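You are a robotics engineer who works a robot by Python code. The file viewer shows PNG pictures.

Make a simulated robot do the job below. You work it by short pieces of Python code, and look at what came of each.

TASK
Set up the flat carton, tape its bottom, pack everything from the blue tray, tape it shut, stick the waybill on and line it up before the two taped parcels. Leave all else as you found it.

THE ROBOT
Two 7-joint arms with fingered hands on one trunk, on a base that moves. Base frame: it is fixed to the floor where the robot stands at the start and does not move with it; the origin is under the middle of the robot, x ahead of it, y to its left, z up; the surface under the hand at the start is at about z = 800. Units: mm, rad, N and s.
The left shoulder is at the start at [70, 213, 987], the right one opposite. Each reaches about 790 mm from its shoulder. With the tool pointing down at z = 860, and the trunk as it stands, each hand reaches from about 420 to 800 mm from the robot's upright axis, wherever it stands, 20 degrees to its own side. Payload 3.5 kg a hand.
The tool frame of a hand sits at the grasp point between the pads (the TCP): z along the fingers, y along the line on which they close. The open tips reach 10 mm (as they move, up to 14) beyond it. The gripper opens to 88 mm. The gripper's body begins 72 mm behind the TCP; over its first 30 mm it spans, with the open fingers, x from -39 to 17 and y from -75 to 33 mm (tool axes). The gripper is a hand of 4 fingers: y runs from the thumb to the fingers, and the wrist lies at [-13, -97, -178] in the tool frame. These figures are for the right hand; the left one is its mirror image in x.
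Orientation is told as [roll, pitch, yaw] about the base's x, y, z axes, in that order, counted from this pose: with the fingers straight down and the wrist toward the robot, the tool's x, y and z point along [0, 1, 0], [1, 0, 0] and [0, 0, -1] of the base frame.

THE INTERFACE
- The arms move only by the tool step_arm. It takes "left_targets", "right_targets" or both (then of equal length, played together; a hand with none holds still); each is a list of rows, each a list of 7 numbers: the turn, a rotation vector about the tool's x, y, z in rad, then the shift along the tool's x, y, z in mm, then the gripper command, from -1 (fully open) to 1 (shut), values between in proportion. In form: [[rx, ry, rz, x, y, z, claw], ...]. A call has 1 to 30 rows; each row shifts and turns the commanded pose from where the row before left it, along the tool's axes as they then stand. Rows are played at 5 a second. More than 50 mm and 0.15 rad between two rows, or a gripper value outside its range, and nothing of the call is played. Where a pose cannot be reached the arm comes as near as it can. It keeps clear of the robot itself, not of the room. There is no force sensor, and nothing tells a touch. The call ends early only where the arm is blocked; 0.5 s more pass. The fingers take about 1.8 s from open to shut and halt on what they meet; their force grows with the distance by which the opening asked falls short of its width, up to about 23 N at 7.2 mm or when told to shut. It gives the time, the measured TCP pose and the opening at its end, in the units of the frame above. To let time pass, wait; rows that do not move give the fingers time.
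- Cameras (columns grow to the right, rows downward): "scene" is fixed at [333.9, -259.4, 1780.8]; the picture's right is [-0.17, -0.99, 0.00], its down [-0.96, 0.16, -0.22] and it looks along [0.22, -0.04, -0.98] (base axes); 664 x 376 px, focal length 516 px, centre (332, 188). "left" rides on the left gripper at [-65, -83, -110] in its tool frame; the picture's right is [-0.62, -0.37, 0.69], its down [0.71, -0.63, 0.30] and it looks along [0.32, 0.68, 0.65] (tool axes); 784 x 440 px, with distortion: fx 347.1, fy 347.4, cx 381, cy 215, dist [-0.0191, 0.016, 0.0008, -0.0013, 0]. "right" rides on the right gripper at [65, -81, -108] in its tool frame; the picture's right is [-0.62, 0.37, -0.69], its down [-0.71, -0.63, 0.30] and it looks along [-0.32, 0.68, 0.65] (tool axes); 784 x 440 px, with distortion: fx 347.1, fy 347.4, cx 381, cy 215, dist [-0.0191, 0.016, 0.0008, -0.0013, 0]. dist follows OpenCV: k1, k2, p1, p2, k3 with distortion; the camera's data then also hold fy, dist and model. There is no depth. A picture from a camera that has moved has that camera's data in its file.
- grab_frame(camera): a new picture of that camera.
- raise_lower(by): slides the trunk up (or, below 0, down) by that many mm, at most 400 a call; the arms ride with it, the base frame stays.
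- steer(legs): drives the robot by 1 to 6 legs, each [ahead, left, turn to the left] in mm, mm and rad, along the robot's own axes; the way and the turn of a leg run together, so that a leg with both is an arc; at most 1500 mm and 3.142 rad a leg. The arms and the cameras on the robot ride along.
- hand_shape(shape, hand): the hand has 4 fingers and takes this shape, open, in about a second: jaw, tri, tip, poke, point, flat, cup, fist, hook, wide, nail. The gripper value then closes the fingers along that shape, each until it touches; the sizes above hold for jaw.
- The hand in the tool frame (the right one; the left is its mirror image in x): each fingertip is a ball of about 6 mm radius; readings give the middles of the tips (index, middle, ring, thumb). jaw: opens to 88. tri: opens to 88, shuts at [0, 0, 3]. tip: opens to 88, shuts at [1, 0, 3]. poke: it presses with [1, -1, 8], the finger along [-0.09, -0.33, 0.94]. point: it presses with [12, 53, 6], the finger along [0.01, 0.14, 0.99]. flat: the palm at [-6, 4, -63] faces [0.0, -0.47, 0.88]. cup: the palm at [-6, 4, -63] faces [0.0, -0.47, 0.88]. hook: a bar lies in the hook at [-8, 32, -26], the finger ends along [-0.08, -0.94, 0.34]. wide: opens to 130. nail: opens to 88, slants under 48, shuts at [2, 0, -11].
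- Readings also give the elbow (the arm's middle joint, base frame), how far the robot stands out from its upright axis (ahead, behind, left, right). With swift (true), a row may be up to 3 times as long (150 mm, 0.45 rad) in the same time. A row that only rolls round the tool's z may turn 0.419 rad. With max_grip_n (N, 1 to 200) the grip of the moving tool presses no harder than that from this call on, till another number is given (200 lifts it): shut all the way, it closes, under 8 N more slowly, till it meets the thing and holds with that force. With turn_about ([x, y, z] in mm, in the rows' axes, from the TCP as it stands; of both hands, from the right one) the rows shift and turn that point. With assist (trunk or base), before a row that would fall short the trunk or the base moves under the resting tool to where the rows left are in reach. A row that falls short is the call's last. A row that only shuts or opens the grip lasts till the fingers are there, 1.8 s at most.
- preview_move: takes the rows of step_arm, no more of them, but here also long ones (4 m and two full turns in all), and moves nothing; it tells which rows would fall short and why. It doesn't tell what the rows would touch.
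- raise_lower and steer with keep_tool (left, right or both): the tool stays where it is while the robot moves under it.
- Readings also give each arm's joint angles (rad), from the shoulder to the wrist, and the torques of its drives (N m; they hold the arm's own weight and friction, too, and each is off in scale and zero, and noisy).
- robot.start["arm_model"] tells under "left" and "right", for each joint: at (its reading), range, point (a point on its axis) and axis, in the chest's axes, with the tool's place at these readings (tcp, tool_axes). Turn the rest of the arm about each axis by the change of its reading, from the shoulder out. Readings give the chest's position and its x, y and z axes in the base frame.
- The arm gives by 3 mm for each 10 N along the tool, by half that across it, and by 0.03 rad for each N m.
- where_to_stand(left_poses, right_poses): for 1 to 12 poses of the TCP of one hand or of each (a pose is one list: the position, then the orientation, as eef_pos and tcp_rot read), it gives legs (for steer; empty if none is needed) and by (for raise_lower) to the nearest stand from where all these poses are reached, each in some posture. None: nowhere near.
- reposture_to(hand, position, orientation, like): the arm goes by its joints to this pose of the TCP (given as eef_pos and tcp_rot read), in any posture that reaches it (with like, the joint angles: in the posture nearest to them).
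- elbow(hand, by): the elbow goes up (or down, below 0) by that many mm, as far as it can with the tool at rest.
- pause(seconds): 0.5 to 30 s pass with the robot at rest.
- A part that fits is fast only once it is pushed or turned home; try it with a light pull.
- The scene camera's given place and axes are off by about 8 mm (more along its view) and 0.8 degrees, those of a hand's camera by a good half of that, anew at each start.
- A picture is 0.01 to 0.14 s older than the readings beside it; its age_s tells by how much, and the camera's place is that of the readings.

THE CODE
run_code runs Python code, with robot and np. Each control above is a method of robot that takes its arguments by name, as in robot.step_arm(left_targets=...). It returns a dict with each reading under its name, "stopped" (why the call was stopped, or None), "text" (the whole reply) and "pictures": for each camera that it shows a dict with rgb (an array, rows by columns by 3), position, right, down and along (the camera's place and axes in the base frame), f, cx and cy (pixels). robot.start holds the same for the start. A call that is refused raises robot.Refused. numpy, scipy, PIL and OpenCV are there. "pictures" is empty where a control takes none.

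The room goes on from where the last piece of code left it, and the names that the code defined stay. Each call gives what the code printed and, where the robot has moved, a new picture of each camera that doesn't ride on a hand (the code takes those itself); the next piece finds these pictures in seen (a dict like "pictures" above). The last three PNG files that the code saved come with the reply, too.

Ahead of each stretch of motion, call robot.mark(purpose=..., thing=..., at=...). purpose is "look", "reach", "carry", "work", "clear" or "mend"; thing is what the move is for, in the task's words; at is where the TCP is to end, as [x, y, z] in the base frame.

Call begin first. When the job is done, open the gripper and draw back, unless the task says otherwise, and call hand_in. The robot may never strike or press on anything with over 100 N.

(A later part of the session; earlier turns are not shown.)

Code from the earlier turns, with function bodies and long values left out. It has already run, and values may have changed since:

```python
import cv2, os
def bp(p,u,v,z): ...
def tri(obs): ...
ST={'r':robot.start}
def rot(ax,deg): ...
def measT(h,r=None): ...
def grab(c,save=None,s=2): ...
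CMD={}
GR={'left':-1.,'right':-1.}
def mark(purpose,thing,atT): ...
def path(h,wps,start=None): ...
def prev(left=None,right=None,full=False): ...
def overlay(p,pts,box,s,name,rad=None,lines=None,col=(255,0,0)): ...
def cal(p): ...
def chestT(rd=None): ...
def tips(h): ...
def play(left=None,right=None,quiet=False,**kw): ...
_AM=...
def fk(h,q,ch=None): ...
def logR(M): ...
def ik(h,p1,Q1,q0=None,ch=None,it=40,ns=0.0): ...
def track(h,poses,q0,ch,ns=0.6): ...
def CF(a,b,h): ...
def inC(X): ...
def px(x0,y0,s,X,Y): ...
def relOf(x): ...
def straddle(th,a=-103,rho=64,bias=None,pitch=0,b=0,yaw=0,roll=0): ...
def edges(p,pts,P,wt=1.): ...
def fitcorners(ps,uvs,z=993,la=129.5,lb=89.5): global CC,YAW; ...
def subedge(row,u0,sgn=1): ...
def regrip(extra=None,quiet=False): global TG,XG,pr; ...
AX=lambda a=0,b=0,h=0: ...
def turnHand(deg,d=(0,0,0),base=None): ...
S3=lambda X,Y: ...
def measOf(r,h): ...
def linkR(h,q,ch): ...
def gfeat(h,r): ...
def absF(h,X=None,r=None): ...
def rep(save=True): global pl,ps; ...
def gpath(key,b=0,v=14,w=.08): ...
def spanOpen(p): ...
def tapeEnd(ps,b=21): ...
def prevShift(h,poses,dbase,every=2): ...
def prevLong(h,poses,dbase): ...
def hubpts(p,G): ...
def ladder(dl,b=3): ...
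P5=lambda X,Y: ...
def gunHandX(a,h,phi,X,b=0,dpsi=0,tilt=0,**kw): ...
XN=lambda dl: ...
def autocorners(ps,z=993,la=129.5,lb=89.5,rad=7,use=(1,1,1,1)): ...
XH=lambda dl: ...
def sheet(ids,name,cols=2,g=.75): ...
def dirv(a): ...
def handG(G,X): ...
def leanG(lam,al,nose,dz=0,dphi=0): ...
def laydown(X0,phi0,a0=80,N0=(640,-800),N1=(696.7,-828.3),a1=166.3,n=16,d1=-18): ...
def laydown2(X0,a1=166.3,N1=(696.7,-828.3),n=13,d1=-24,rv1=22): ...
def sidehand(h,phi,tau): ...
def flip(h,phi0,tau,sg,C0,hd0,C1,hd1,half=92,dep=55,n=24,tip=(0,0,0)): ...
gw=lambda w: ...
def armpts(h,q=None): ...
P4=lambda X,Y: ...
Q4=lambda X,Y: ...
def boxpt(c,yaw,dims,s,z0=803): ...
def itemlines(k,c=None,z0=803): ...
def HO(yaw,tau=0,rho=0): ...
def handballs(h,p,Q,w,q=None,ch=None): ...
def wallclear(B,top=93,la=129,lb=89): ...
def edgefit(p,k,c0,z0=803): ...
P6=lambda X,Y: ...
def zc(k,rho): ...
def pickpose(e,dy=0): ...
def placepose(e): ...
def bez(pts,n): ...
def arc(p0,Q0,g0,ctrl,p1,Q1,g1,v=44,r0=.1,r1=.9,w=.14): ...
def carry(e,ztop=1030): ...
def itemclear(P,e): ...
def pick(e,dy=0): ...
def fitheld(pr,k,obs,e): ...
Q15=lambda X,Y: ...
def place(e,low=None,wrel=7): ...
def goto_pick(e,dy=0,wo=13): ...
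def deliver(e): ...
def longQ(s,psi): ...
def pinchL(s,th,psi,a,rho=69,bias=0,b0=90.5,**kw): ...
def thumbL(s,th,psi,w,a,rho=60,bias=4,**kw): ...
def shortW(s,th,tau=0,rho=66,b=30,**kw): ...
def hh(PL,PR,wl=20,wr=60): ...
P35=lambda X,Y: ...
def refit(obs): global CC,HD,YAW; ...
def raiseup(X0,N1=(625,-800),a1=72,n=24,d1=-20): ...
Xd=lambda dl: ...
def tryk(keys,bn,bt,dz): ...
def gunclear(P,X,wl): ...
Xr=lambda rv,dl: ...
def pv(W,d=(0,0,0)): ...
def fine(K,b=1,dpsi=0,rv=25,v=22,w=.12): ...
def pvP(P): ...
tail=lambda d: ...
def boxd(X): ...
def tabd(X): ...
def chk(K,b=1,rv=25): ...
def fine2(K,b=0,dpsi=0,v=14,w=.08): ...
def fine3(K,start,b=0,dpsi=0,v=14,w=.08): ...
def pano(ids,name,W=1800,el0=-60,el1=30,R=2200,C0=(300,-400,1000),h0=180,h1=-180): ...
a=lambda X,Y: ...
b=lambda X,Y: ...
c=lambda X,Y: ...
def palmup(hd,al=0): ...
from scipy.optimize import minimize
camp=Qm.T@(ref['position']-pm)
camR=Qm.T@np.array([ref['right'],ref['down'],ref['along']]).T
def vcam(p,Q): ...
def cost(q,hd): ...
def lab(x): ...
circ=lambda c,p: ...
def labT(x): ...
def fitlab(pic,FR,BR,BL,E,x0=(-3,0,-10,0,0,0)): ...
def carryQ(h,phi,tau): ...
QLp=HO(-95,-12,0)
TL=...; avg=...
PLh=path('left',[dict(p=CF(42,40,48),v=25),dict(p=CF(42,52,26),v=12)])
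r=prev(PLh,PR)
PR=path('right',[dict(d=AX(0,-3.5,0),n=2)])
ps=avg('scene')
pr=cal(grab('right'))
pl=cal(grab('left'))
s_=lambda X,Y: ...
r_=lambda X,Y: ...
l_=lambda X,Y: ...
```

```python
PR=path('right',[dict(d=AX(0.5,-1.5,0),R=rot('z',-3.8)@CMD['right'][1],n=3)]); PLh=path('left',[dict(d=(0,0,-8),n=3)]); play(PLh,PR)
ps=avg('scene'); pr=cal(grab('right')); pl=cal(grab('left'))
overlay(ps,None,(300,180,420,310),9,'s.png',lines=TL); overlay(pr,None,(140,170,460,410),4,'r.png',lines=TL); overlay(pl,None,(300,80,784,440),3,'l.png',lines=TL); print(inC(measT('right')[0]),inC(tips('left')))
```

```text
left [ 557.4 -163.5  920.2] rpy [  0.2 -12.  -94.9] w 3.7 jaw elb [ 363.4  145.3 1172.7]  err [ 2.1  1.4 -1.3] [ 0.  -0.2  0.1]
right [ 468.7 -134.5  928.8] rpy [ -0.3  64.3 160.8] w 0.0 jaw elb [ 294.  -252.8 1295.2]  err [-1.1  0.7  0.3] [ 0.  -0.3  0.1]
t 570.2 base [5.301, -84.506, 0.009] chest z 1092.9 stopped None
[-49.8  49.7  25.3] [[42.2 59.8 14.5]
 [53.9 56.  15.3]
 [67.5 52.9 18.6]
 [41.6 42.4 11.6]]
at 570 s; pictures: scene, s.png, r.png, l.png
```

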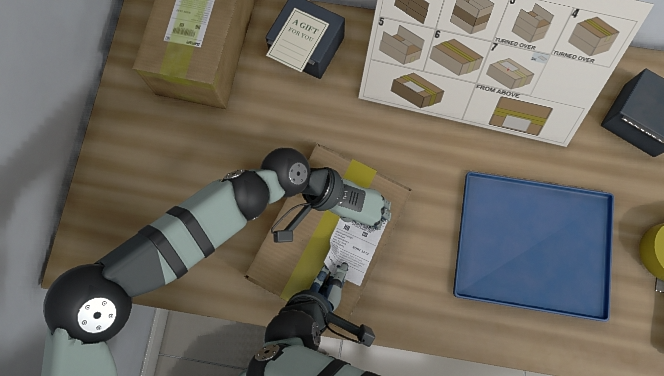

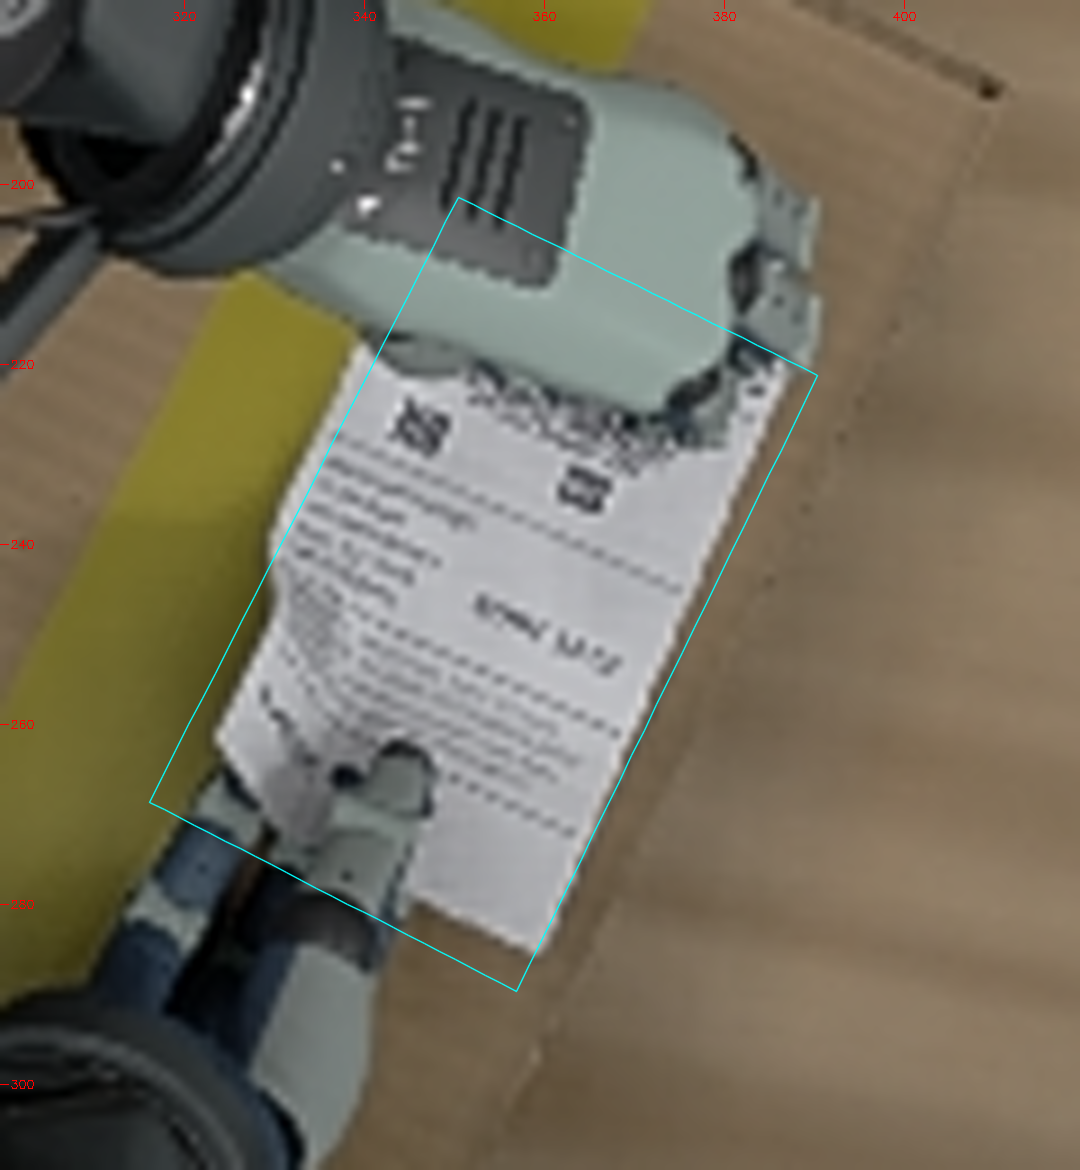

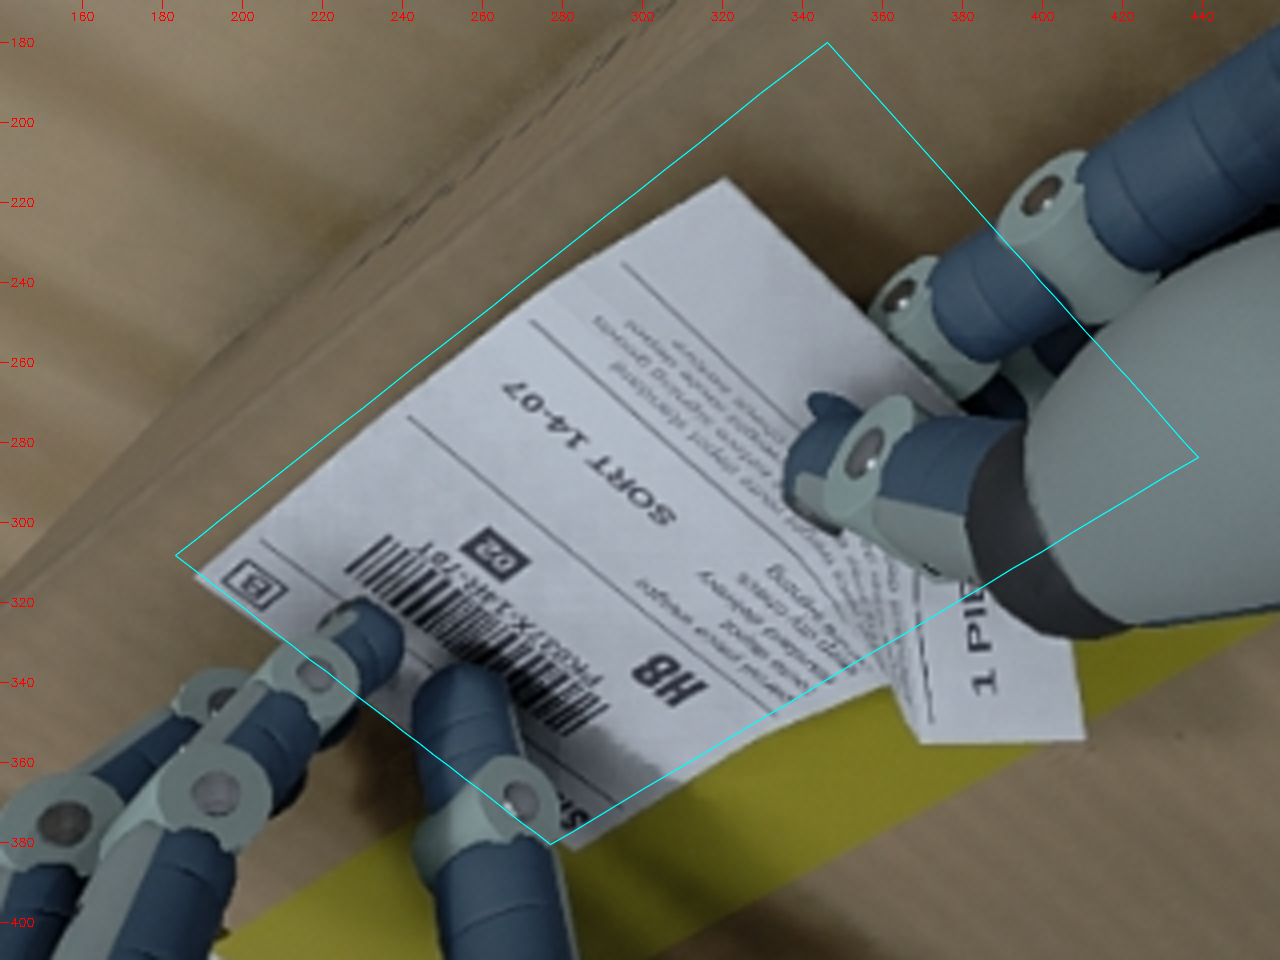

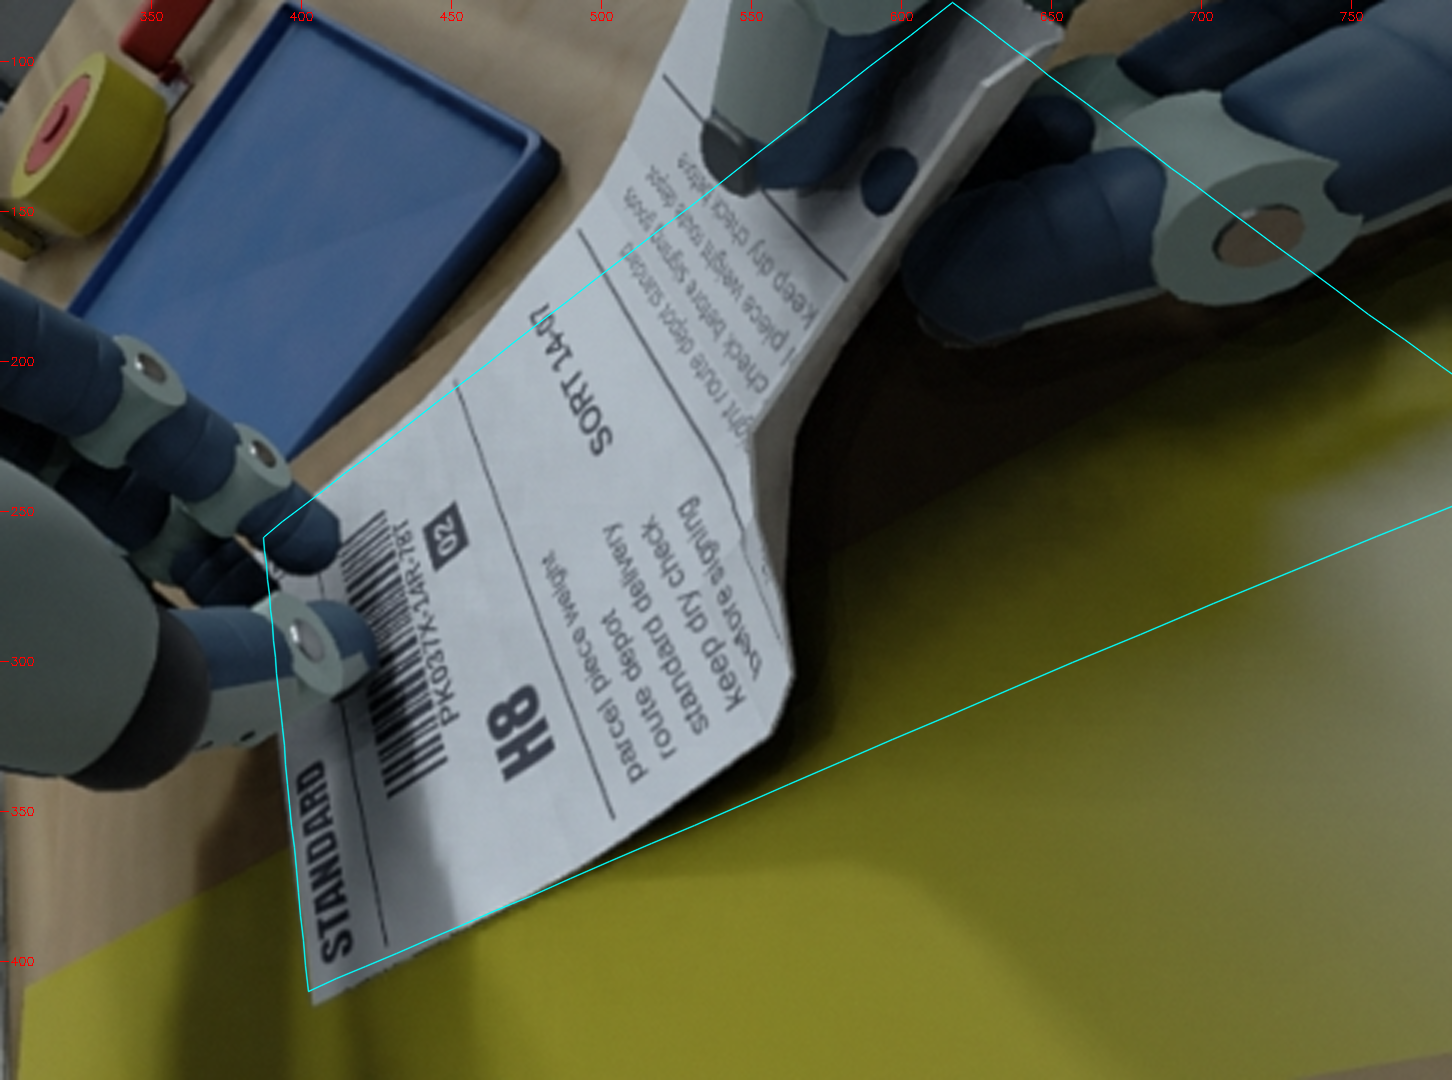

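```python
PR=path('right',[dict(d=AX(0,1,0),R=rot('z',-2)@CMD['right'][1],n=1)]); PLh=[(*CMD['left'],GR['left'])]*2+path('left',[dict(d=(0,0,-9),n=3)]); mark('work','press the waybill onto the carton',PLh[-1][0]); play(PLh,PR)
ps=avg('scene'); pr=cal(grab('right')); pl=cal(grab('left'))
overlay(ps,None,(300,180,420,310),9,'s.png',lines=TL); overlay(pr,None,(140,170,460,410),4,'r.png',lines=TL); overlay(pl,None,(300,80,784,440),3,'l.png',lines=TL); print(inC(measT('right')[0]),inC(tips('left')),absF('left'))
```

```text
left [ 556.8 -163.2  916.4] rpy [  0.5 -12.  -94.9] w 3.6 jaw elb [ 363.   143.7 1172.2]  err [1.5 1.6 3.9] [-0.1 -0.4  0.2]
right [ 468.3 -134.1  929. ] rpy [ -0.1  64.3 159.1] w 0.0 jaw elb [ 292.9 -244.6 1292.7]  err [-1.1  2.   0.5] [-0.1 -0.3  0.3]
t 571.7 base [5.395, -84.473, 0.009] chest z 1093.6 stopped None
[-50.2  49.5  25.5] [[41.5 59.8 10.7]
 [53.3 56.  11.5]
 [66.9 52.8 14.9]
 [42.1 42.4  9.6]] [ 1.2 -2.7 -7.1]
at 572 s; pictures: scene, s.png, r.png, l.png
```

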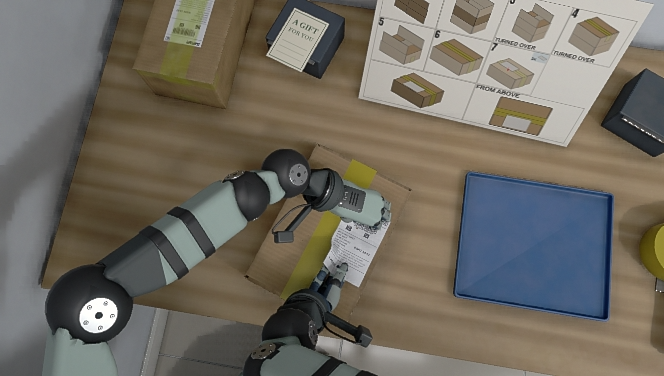

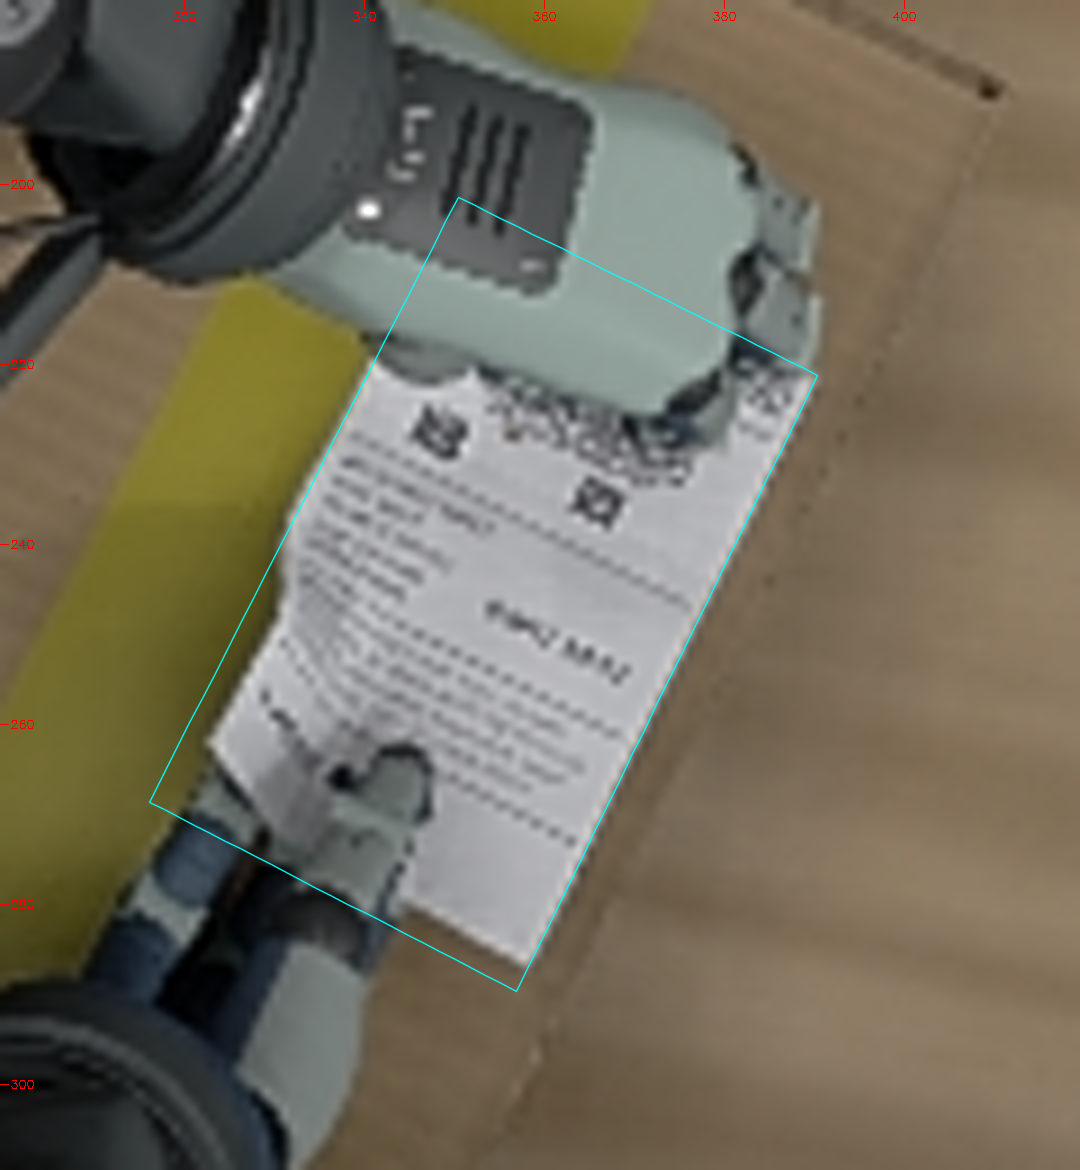

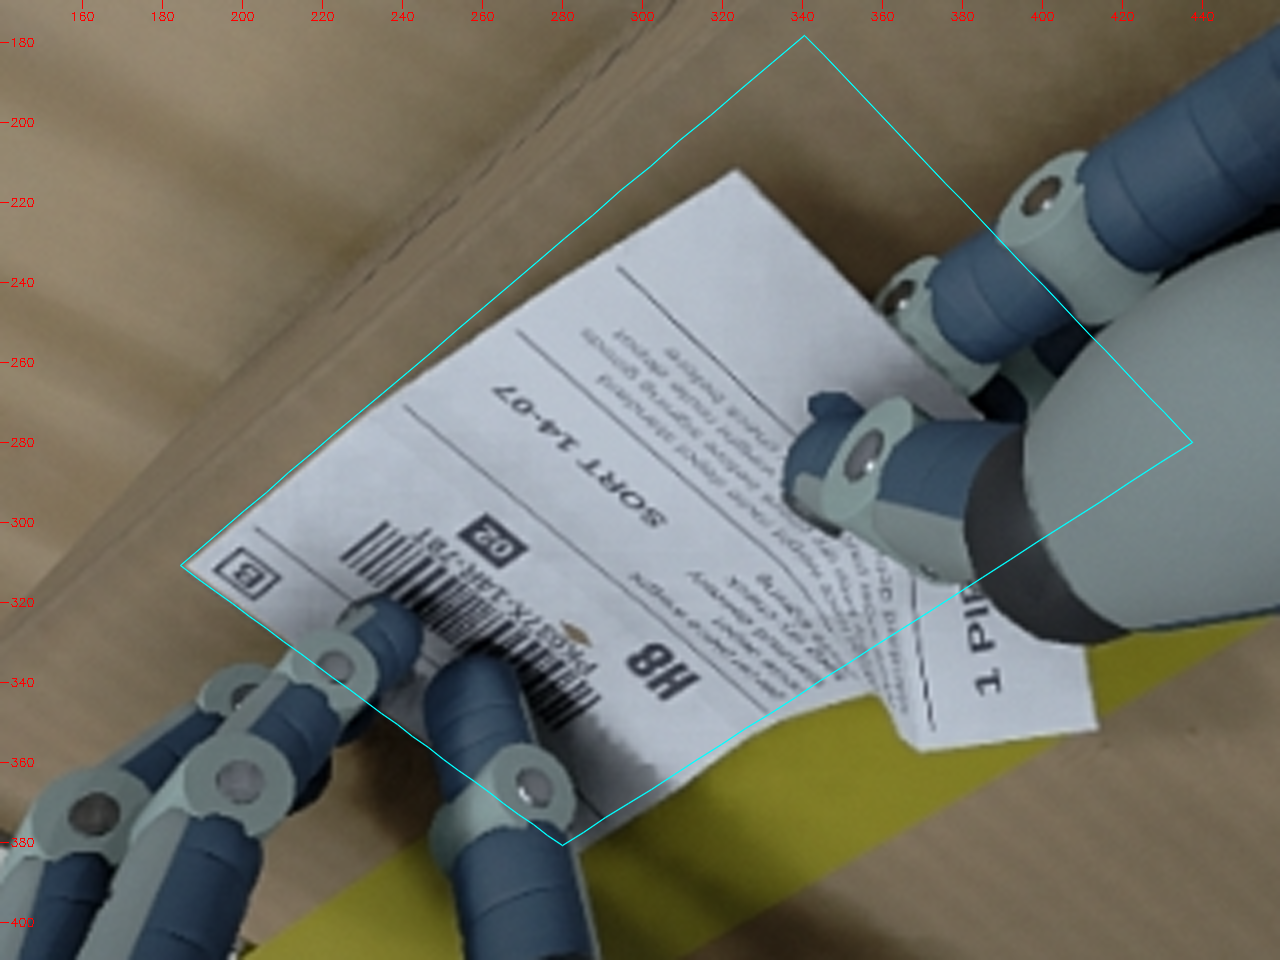

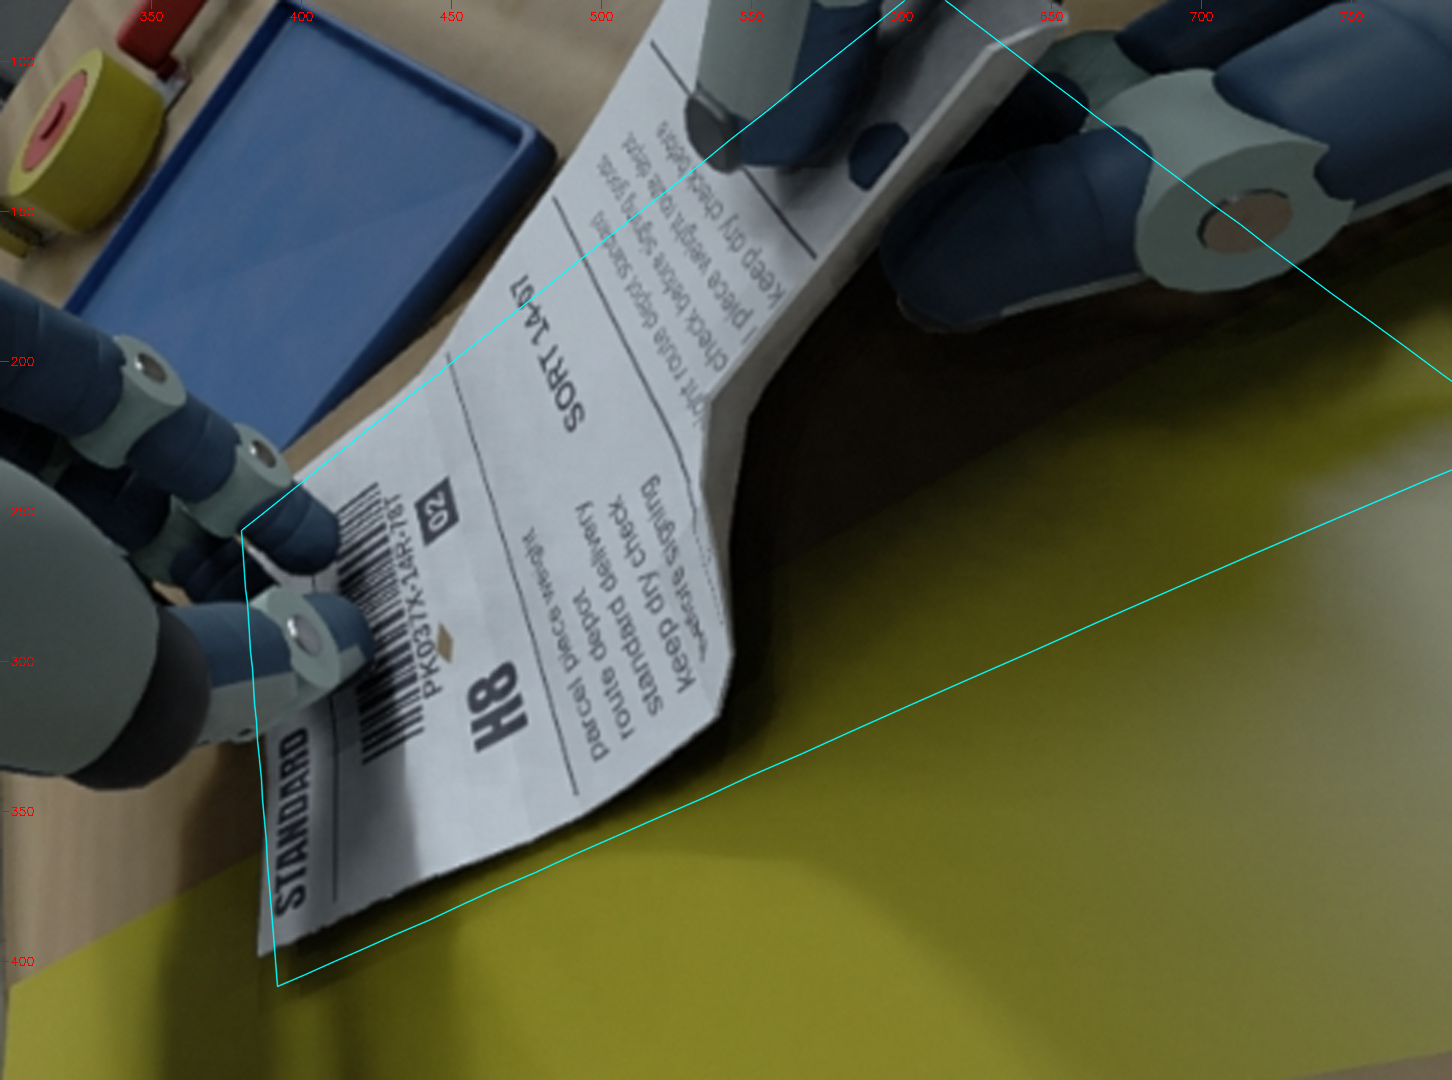

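```python
PR=path('right',[dict(g=gw(12),d=(0,0,1.5),n=3),dict(d=AX(-16,0,1.5),v=6),dict(d=AX(-22,0,3),v=11),dict(d=AX(-15,10,25),v=16)]); r=prev(None,PR)
if 'every row is in reach' in r['text']:
    mark('clear','waybill',PR[-1][0]); play(None,PR,max_grip_n=23)
    ps=avg('scene'); pr=cal(grab('right')); pl=cal(grab('left'))
    overlay(ps,None,(300,180,420,310),9,'s.png',lines=TL); overlay(pr,None,(140,170,460,410),4,'r.png',lines=TL); overlay(pl,None,(300,80,784,440),3,'l.png',lines=TL); print(inC(measT('right')[0]),inC(tips('left')),absF('left'))
```

```text
every row is in reach
right fingertips at the last pose, as now bent (base frame): [[350.0, -262.0, 954.0], [357.0, -250.0, 954.0], [367.0, -240.0, 959.0], [356.0, -260.0, 963.0]]
left [ 555.8 -165.3  917.9] rpy [  0.5 -12.  -94.9] w 3.1 jaw elb [ 363.6  143.9 1170.6]  err [ 0.5 -0.4  5.4] [-0.1 -0.4  0.2]
right [ 417.8 -128.7  957.4] rpy [ -0.2  64.2 159. ] w 11.3 jaw elb [ 271.1 -253.8 1318.5]  err [ 1.8  0.7 -2.1] [-0.  -0.2  0.2]
t 576.6 base [5.301, -84.506, 0.009] chest z 1094.0 stopped None
[-100.    59.8   53.9] [[41.2 62.  12.2]
 [52.9 58.2 13. ]
 [66.6 55.  16.4]
 [40.7 44.1  9. ]] [ 1.2 -0.5 -6.9]
at 577 s; pictures: scene, s.png, r.png, l.png
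```

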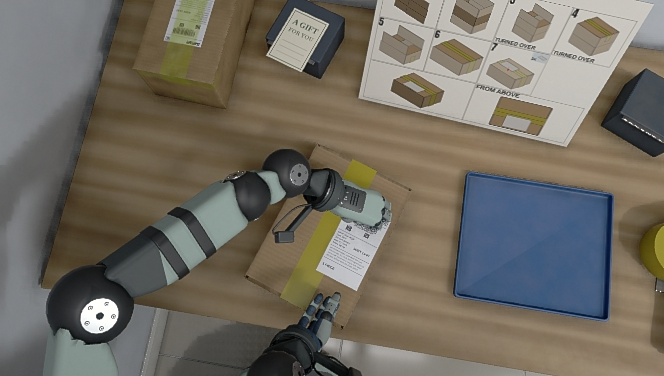

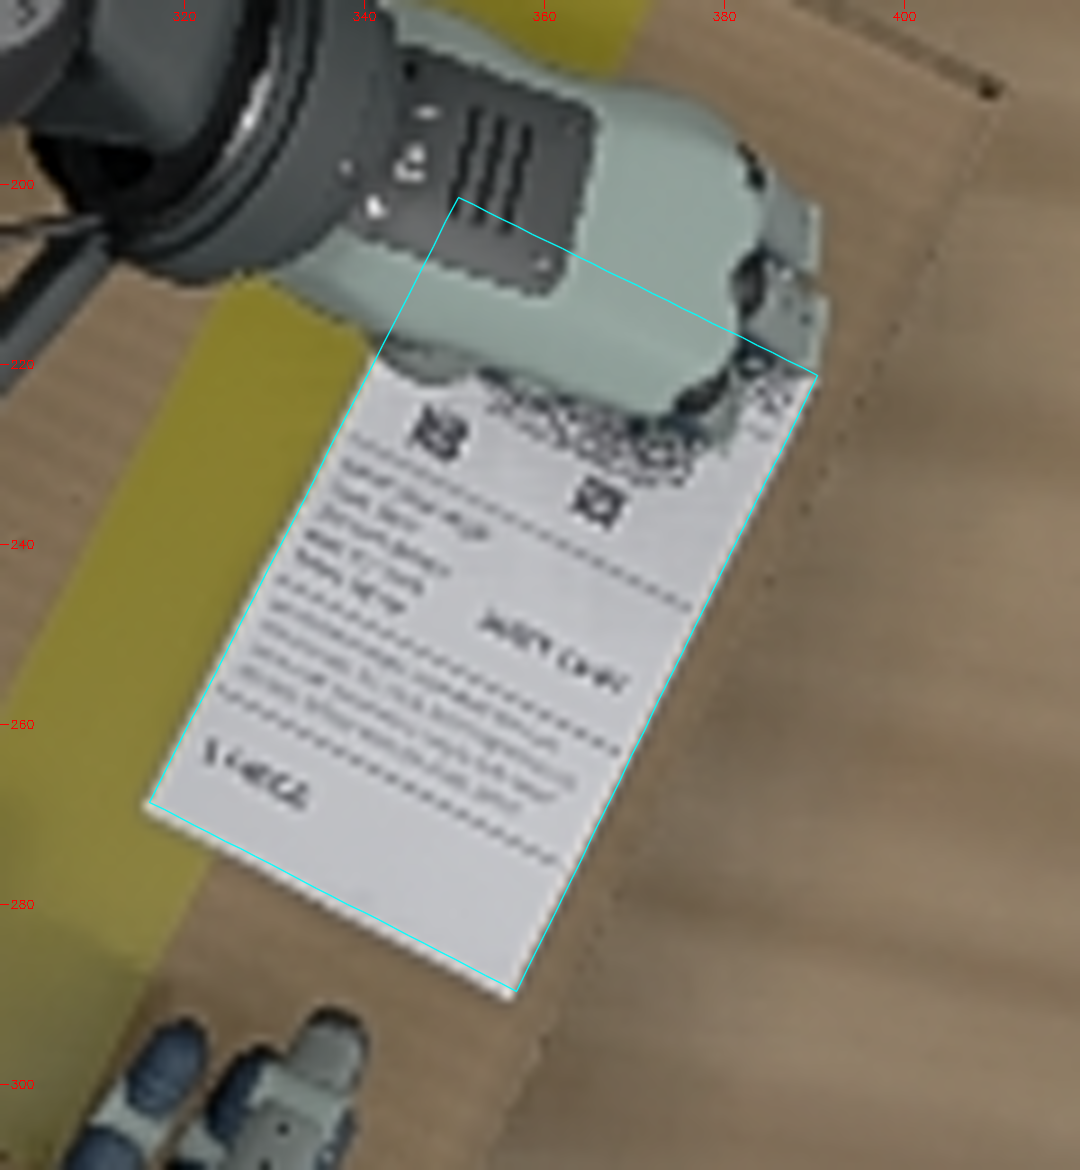

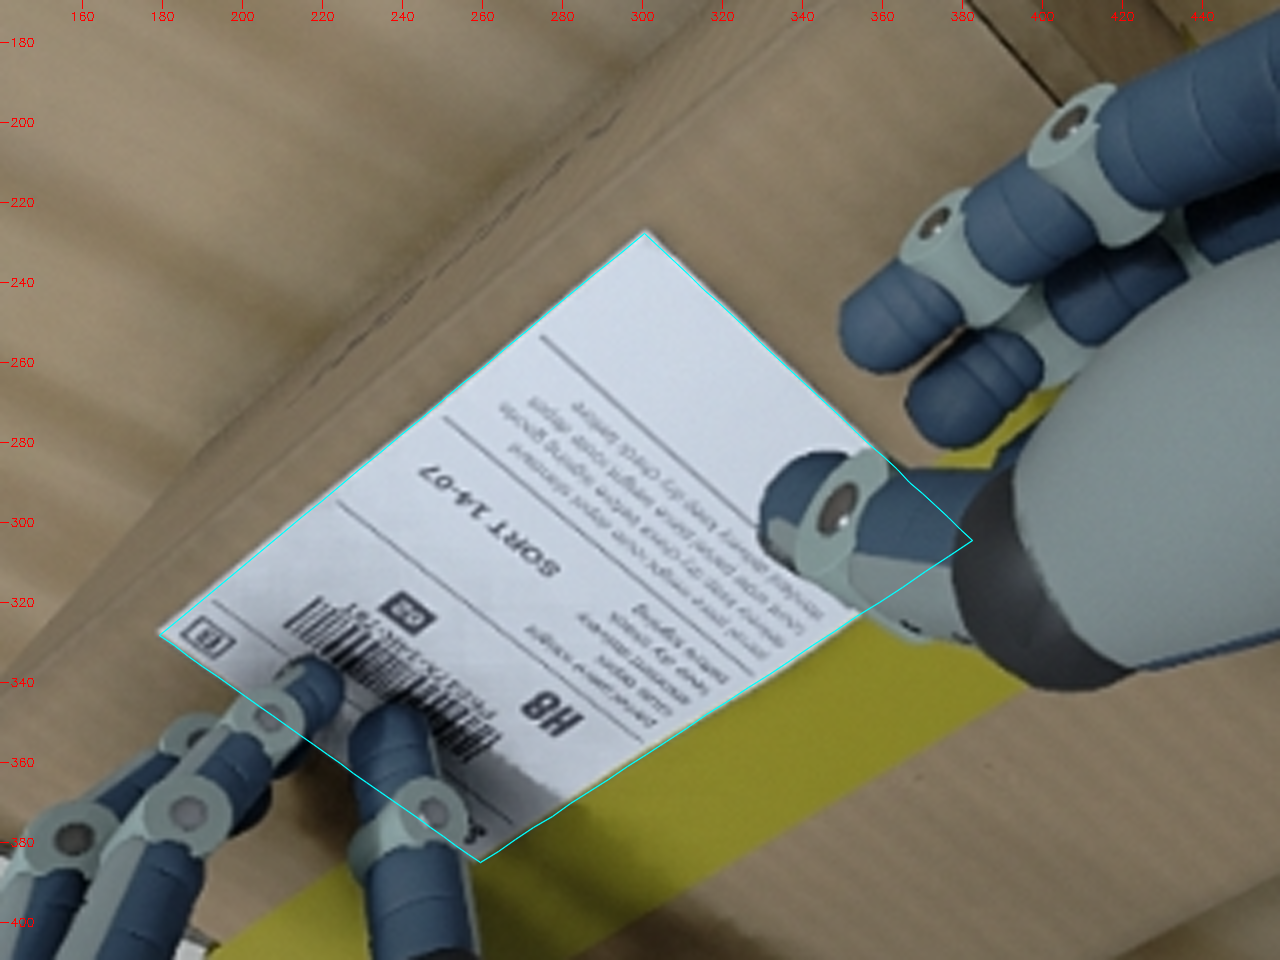

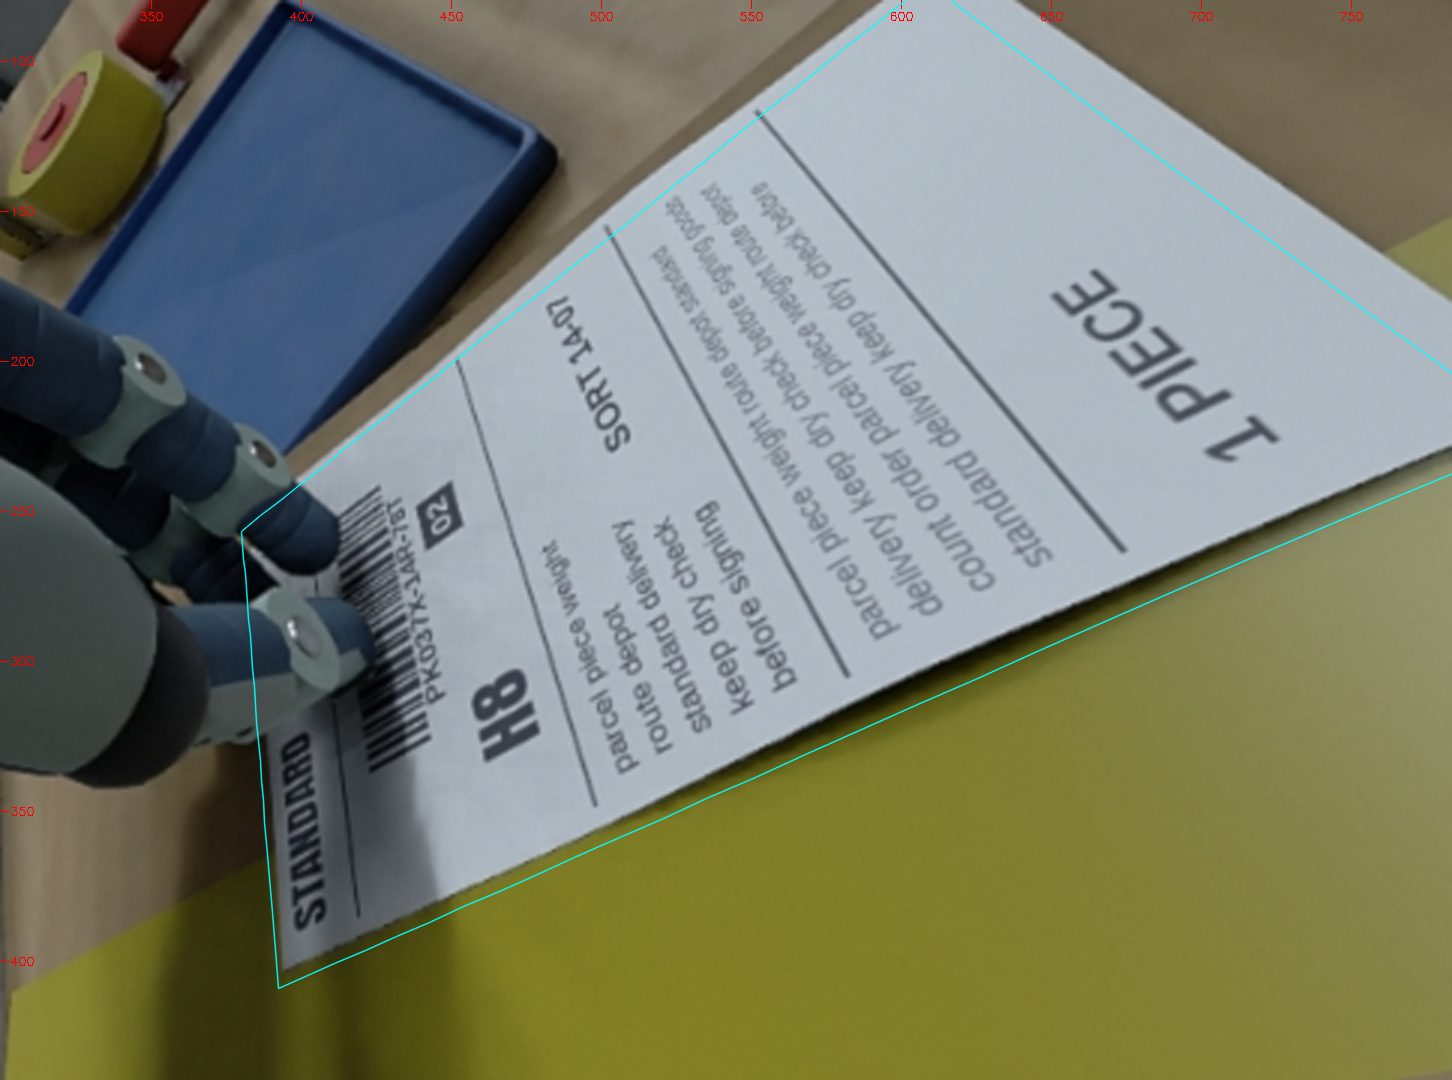

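```python
ch=chestT(); qr=np.array(ST['r']['right_joint angles'])
ref=cal(grab('right')); pm,Qm=measT('right'); campR=Qm.T@(ref['position']-pm); camRR=Qm.T@np.array([ref['right'],ref['down'],ref['along']]).T
mask=np.ones((440,784),np.uint8); cv2.fillPoly(mask,[np.array([(350,215),(410,180),(480,155),(650,245),(784,230),(784,440),(560,440),(490,330),(400,360),(320,330),(330,290)])],0)
from scipy.ndimage import distance_transform_edt as edt
big=np.zeros((1640,1984),np.uint8); big[600:1040,600:1384]=mask; SD=edt(1-big)-edt(big)
TG_=np.array([(n,t,z) for n in(-900,-1600,-2400) for t in(200,-400,-1000,-1700,-2400) for z in(300,850)],float)
def cover(p,Q):
    Xc=(TG_-(p+Q@campR))@(Q@camRR); z=np.maximum(Xc[:,2],.2*np.linalg.norm(Xc,axis=1)); u=np.clip(981+347*Xc[:,0]/z,0,1982); v=np.clip(815+347*Xc[:,1]/z,0,1638)
    from scipy.ndimage import map_coordinates
    return map_coordinates(SD,[v,u],order=1)
def cost(q):
    p,Q,P_,_=fk('right',q,ch); c=p+Q@campR; d=cover(p,Q)
    return .5*np.sum(((q-qr)*[1.2,1.2,.8,.8,.5,.5,.3])**2)+np.mean(np.sqrt(np.maximum(d+10,0)**2+100))/8+(max(0,960-min(p[2],c[2]))/30)**2+(max(0,c[1]+520)/40)**2+(max(0,p[1]+450)/40)**2
res=[]
for q_ in ([2.2,0,-.6,1.4,1.2,-1.4,.4],[2.2,.5,.5,1.4,1,-1,1],[1.5,1.2,0,1.4,0,0,1.5],[2,.8,0,1,0,-.5,2],[2.2,.3,-.3,1.6,1.2,-1.8,.2]):
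    r=minimize(cost,q_,method='Powell',bounds=list(zip(_AM['right']['lo']+.25,_AM['right']['hi']-.25)),options=dict(maxfev=2500)); p,Q,P_,_=fk('right',r.x,ch); res.append((r.fun,r.x,p,Q))
    print(round(r.fun,2),r.x.round(1),'tcp',p.round(),'z',Q[:,2].round(2),'y',Q[:,1].round(2),'cam',(p+Q@campR).round(),'axis',(Q@camRR)[:,2].round(2),'seen',(cover(p,Q)<0).mean().round(2),'turn',np.degrees(np.linalg.norm(logR(Q@Qm.T))).round())
print(qr)
```

```text
2.92 [ 2.1  0.4 -0.7  1.9  1.1 -1.1 -0.7] tcp [  93. -538.  993.] z [-0.8  0.6  0.2] y [-0.6 -0.6 -0.6] cam [ 248. -516.  961.] axis [-1.  -0.2  0. ] seen 0.97 turn 161.0
4.09 [ 2.2  0.4 -0.9  1.1  1.2 -1.   1.6] tcp [ 267. -790. 1094.] z [-0.2 -0.7 -0.7] y [-1.   0.2  0.1] cam [ 370. -764. 1214.] axis [-0.8 -0.1 -0.6] seen 0.93 turn 80.0
12.21 [-0.   1.6  0.5  1.4  0.3  0.3  2.7] tcp [-374. -771.  962.] z [-0.5 -0.8 -0.3] y [-0.9  0.5  0.1] cam [-246. -731. 1050.] axis [-0.9 -0.1 -0.4] seen 0.73 turn 101.0
5.92 [ 2.3  0.5 -0.8  2.1  0.8 -0.9 -1. ] tcp [  36. -552.  971.] z [-0.9  0.3  0.2] y [-0.3 -0.3 -0.9] cam [ 189. -508.  997.] axis [-0.9 -0.3 -0.3] seen 0.5 turn 178.0
code298:16: OptimizeWarning: Initial guess is not within the specified bounds
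  r=minimize(cost,q_,method='Powell',bounds=list(zip(_AM['right']['lo']+.25,_AM['right']['hi']-.25)),options=dict(maxfev=2500)); p,Q,P_,_=fk('right',r.x,ch); res.append((r.fun,r.x,p,Q))
4.06 [ 2.1  0.1 -1.   1.7  0.7 -1.4 -1.7] tcp [ 188. -573. 1055.] z [-1.  -0.   0.2] y [-0.2  0.1 -1. ] cam [ 322. -511. 1118.] axis [-0.8 -0.3 -0.5] seen 0.77 turn 160.0
[ 2.5 -0.1  1.2  2.2  1.1 -0.2 -2.2]
at 577 s; pictures: none, as the robot has not moved
```

```python
res=[]
for p in [(330,-620,1050),(250,-640,1050),(400,-600,1050)]:
  for yaw in (-100,-115,-130,-145,-160):
    for tau in (0,-15,-30):
      for rho in (-40,-20,0,20,40):
        Q=HO(yaw,tau,rho); cv=(cover(np.array(p,float),Q)<0).mean()
        if cv<.75: continue
        P=path('right',[dict(p=CF(-110,200,120),R=HO(60,-20),w=.14),dict(p=(np.array(p)+CF(-110,300,130))/2,R=HO(-40,-15),w=.14),dict(p=p,R=Q,w=.14)])
        o=track('right',P,qr,ch)
        if o[1]<1: res.append((round(cv,2),round(o[2],2),len(P),p,yaw,tau,rho,o[3],o[0][-1].round(1).tolist()))
for x in sorted(res,key=lambda x:-x[0]-x[1]+x[2]*.01)[:14]: print(x)
```

```text
at 577 s; pictures: none, as the robot has not moved
```

```python
p=np.array((330,-620,1050.))
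for yaw in (-100,-120,-140,-160,-180):
    print(yaw,[(tau,rho,round((cover(p,HO(yaw,tau,rho))<0).mean(),2)) for tau in (0,-20) for rho in (-40,-20,0,20)])
for yaw in (-100,-120,-140,-160):
    P=path('right',[dict(p=CF(-110,200,120),R=HO(60,-20),w=.14),dict(p=(np.array(p)+CF(-110,300,130))/2,R=HO(-40,-15),w=.14),dict(p=p,R=HO(yaw,0,0),w=.14)])
    o=track('right',P,qr,ch); print(yaw,len(P),o[1:],[q.round(1).tolist() for q in o[0][::8]],o[0][-1].round(1))
```

```text
-100 [(0, -40, np.float64(0.33)), (0, -20, np.float64(0.23)), (0, 0, np.float64(0.17)), (0, 20, np.float64(0.17)), (-20, -40, np.float64(0.33)), (-20, -20, np.float64(0.2)), (-20, 0, np.float64(0.07)), (-20, 20, np.float64(0.07))]
-120 [(0, -40, np.float64(0.53)), (0, -20, np.float64(0.43)), (0, 0, np.float64(0.33)), (0, 20, np.float64(0.4)), (-20, -40, np.float64(0.5)), (-20, -20, np.float64(0.33)), (-20, 0, np.float64(0.23)), (-20, 20, np.float64(0.27))]
-140 [(0, -40, np.float64(0.4)), (0, -20, np.float64(0.43)), (0, 0, np.float64(0.33)), (0, 20, np.float64(0.43)), (-20, -40, np.float64(0.7)), (-20, -20, np.float64(0.5)), (-20, 0, np.float64(0.43)), (-20, 20, np.float64(0.47))]
-160 [(0, -40, np.float64(0.4)), (0, -20, np.float64(0.37)), (0, 0, np.float64(0.37)), (0, 20, np.float64(0.57)), (-20, -40, np.float64(0.53)), (-20, -20, np.float64(0.43)), (-20, 0, np.float64(0.43)), (-20, 20, np.float64(0.63))]
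-180 [(0, -40, np.float64(0.23)), (0, -20, np.float64(0.3)), (0, 0, np.float64(0.37)), (0, 20, np.float64(0.43)), (-20, -40, np.float64(0.37)), (-20, -20, np.float64(0.43)), (-20, 0, np.float64(0.43)), (-20, 20, np.float64(0.53))]
-100 37 (95.58945191047012, np.float64(0.0), (16, 4)) [[2.5, 0.0, 1.1, 2.2, 1.0, -0.3, -2.2], [2.4, 0.9, 1.3, 2.3, 0.9, -0.4, -1.8], [2.4, 1.6, 1.3, 2.5, 0.9, -0.3, -1.2], [1.5, 1.8, 2.6, 2.5, 1.5, -0.1, -0.6], [1.1, 2.1, 2.6, 2.4, 1.5, 0.2, 0.1]] [0.8 2.2 2.6 2.2 1.5 0.1 0.3]
-120 40 (119.55836452145604, np.float64(0.0), (16, 4)) [[2.5, 0.0, 1.1, 2.2, 1.0, -0.3, -2.2], [2.4, 0.9, 1.3, 2.3, 0.9, -0.4, -1.8], [2.4, 1.6, 1.3, 2.5, 0.9, -0.3, -1.2], [1.5, 1.8, 2.6, 2.5, 1.5, -0.1, -0.6], [1.1, 2.1, 2.6, 2.5, 1.5, 0.2, 0.1]] [ 0.7  2.2  2.6  2.1  1.5 -0.   0.6]
-140 42 (138.01846005383678, np.float64(0.0), (16, 4)) [[2.5, 0.0, 1.1, 2.2, 1.0, -0.3, -2.2], [2.4, 0.9, 1.3, 2.3, 0.9, -0.4, -1.8], [2.4, 1.6, 1.3, 2.5, 0.9, -0.3, -1.2], [1.5, 1.8, 2.6, 2.5, 1.5, -0.1, -0.6], [1.1, 2.1, 2.6, 2.5, 1.5, 0.2, 0.1], [0.6, 2.3, 2.6, 2.1, 1.5, -0.1, 0.8]] [ 0.6  2.3  2.6  2.   1.5 -0.2  0.9]
-160 45 (146.46180763121092, np.float64(0.0), (16, 4)) [[2.5, 0.0, 1.1, 2.2, 1.0, -0.3, -2.2], [2.4, 0.9, 1.3, 2.3, 0.9, -0.4, -1.8], [2.4, 1.6, 1.3, 2.5, 0.9, -0.3, -1.2], [1.5, 1.8, 2.6, 2.5, 1.5, -0.1, -0.6], [1.1, 2.1, 2.6, 2.5, 1.5, 0.2, 0.1], [0.7, 2.3, 2.6, 2.2, 1.5, -0.1, 0.9]] [-0.6  2.6  2.6  1.1  1.5 -1.2  0.6]
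at 577 s; pictures: none, as the robot has not moved
```

```python
from scipy.ndimage import map_coordinates
ql=np.array(ST['r']['left_joint angles']); SDL=SD[:,::-1]
TG2=np.array([(n,t,z) for n in(-700,-1300,-2000) for t in(-700,-1200,-1700,-2400) for z in(200,600,1000)],float)
def coverL(p,Q,T=TG2):
    Xc=(T-(p+Q@camp))@(Q@camR); z=np.maximum(Xc[:,2],.2*np.linalg.norm(Xc,axis=1)); u=np.clip(981+347*Xc[:,0]/z,0,1982); v=np.clip(815+347*Xc[:,1]/z,0,1638)
    return map_coordinates(SDL,[v,u],order=1)
def cost(q):
    p,Q,P_,_=fk('left',q,ch); c=p+Q@camp; d=coverL(p,Q)
    return .6*np.sum(((q-ql)*[1.2,1.2,.8,.8,.6,.6,.4])**2)+np.mean(np.sqrt(np.maximum(d+10,0)**2+100))/8+(max(0,980-min(p[2],c[2]))/30)**2+(max(0,c[1]+150)/60)**2
for q_ in (ql,ql+[0,0,0,0,0,0,-1],ql+[0,0,0,0,-.8,-.5,-.6]):
    r=minimize(cost,np.clip(q_,_AM['left']['lo']+.21,_AM['left']['hi']-.21),method='Powell',bounds=list(zip(_AM['left']['lo']+.2,_AM['left']['hi']-.2)),options=dict(maxfev=2500)); p,Q,P_,_=fk('left',r.x,ch)
    print(round(r.fun,2),r.x.round(1),'tcp',p.round(),'z',Q[:,2].round(2),'y',Q[:,1].round(2),'cam',(p+Q@camp).round(),'axis',(Q@camR)[:,2].round(2),'seen',(coverL(p,Q)<0).mean().round(2),'turn',np.degrees(np.linalg.norm(logR(Q@QLp.T))).round())
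print(ql)
for yaw in (-120,-135,-150):
    print(yaw,[(tau,rho,round((coverL(np.array([500,-250,1030.]),HO(yaw,tau,rho))<0).mean(),2),round(ik('left',np.array([500,-250,1030.]),HO(yaw,tau,rho),ql,ch,ns=.6)[1])) for tau in (0,-20) for rho in (-20,0,20,40)])
```

```text
2.39 [ 1.9 -0.1  1.4  1.4 -0.7 -0.9 -0.8] tcp [ 216. -317. 1161.] z [-0.8 -0.4 -0.5] y [-0.3 -0.5  0.8] cam [ 291. -185. 1168.] axis [-0.6 -0.8  0.1] seen 0.78 turn 63.0
1.49 [ 1.9 -0.1  1.1  1.5 -0.3 -0.9 -0.6] tcp [ 227. -290.  980.] z [-0.8  0.  -0.6] y [-0.2 -1.   0.2] cam [ 288. -197. 1082.] axis [-0.5 -0.7 -0.5] seen 1.0 turn 52.0
1.43 [ 1.8 -0.   1.1  1.4 -0.3 -1.1 -0.6] tcp [ 300. -244.  980.] z [-0.8 -0.  -0.6] y [-0.2 -0.9  0.2] cam [ 360. -145. 1078.] axis [-0.4 -0.8 -0.5] seen 1.0 turn 51.0
[ 1.9  0.1  0.9  1.1  0.  -0.8 -1.5]
-120 [(0, -20, np.float64(0.17), 43), (0, 0, np.float64(0.06), 0), (0, 20, np.float64(0.0), 0), (0, 40, np.float64(0.0), 0), (-20, -20, np.float64(0.58), 35), (-20, 0, np.float64(0.31), 0), (-20, 20, np.float64(0.17), 0), (-20, 40, np.float64(0.08), 0)]
-135 [(0, -20, np.float64(0.39), 102), (0, 0, np.float64(0.25), 15), (0, 20, np.float64(0.17), 0), (0, 40, np.float64(0.08), 0), (-20, -20, np.float64(0.78), 66), (-20, 0, np.float64(0.58), 37), (-20, 20, np.float64(0.47), 0), (-20, 40, np.float64(0.31), 0)]
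-150 [(0, -20, np.float64(0.61), 125), (0, 0, np.float64(0.53), 35), (0, 20, np.float64(0.47), 0), (0, 40, np.float64(0.5), 0), (-20, -20, np.float64(0.78), 92), (-20, 0, np.float64(0.69), 64), (-20, 20, np.float64(0.56), 23), (-20, 40, np.float64(0.61), 0)]
at 577 s; pictures: none, as the robot has not moved
```

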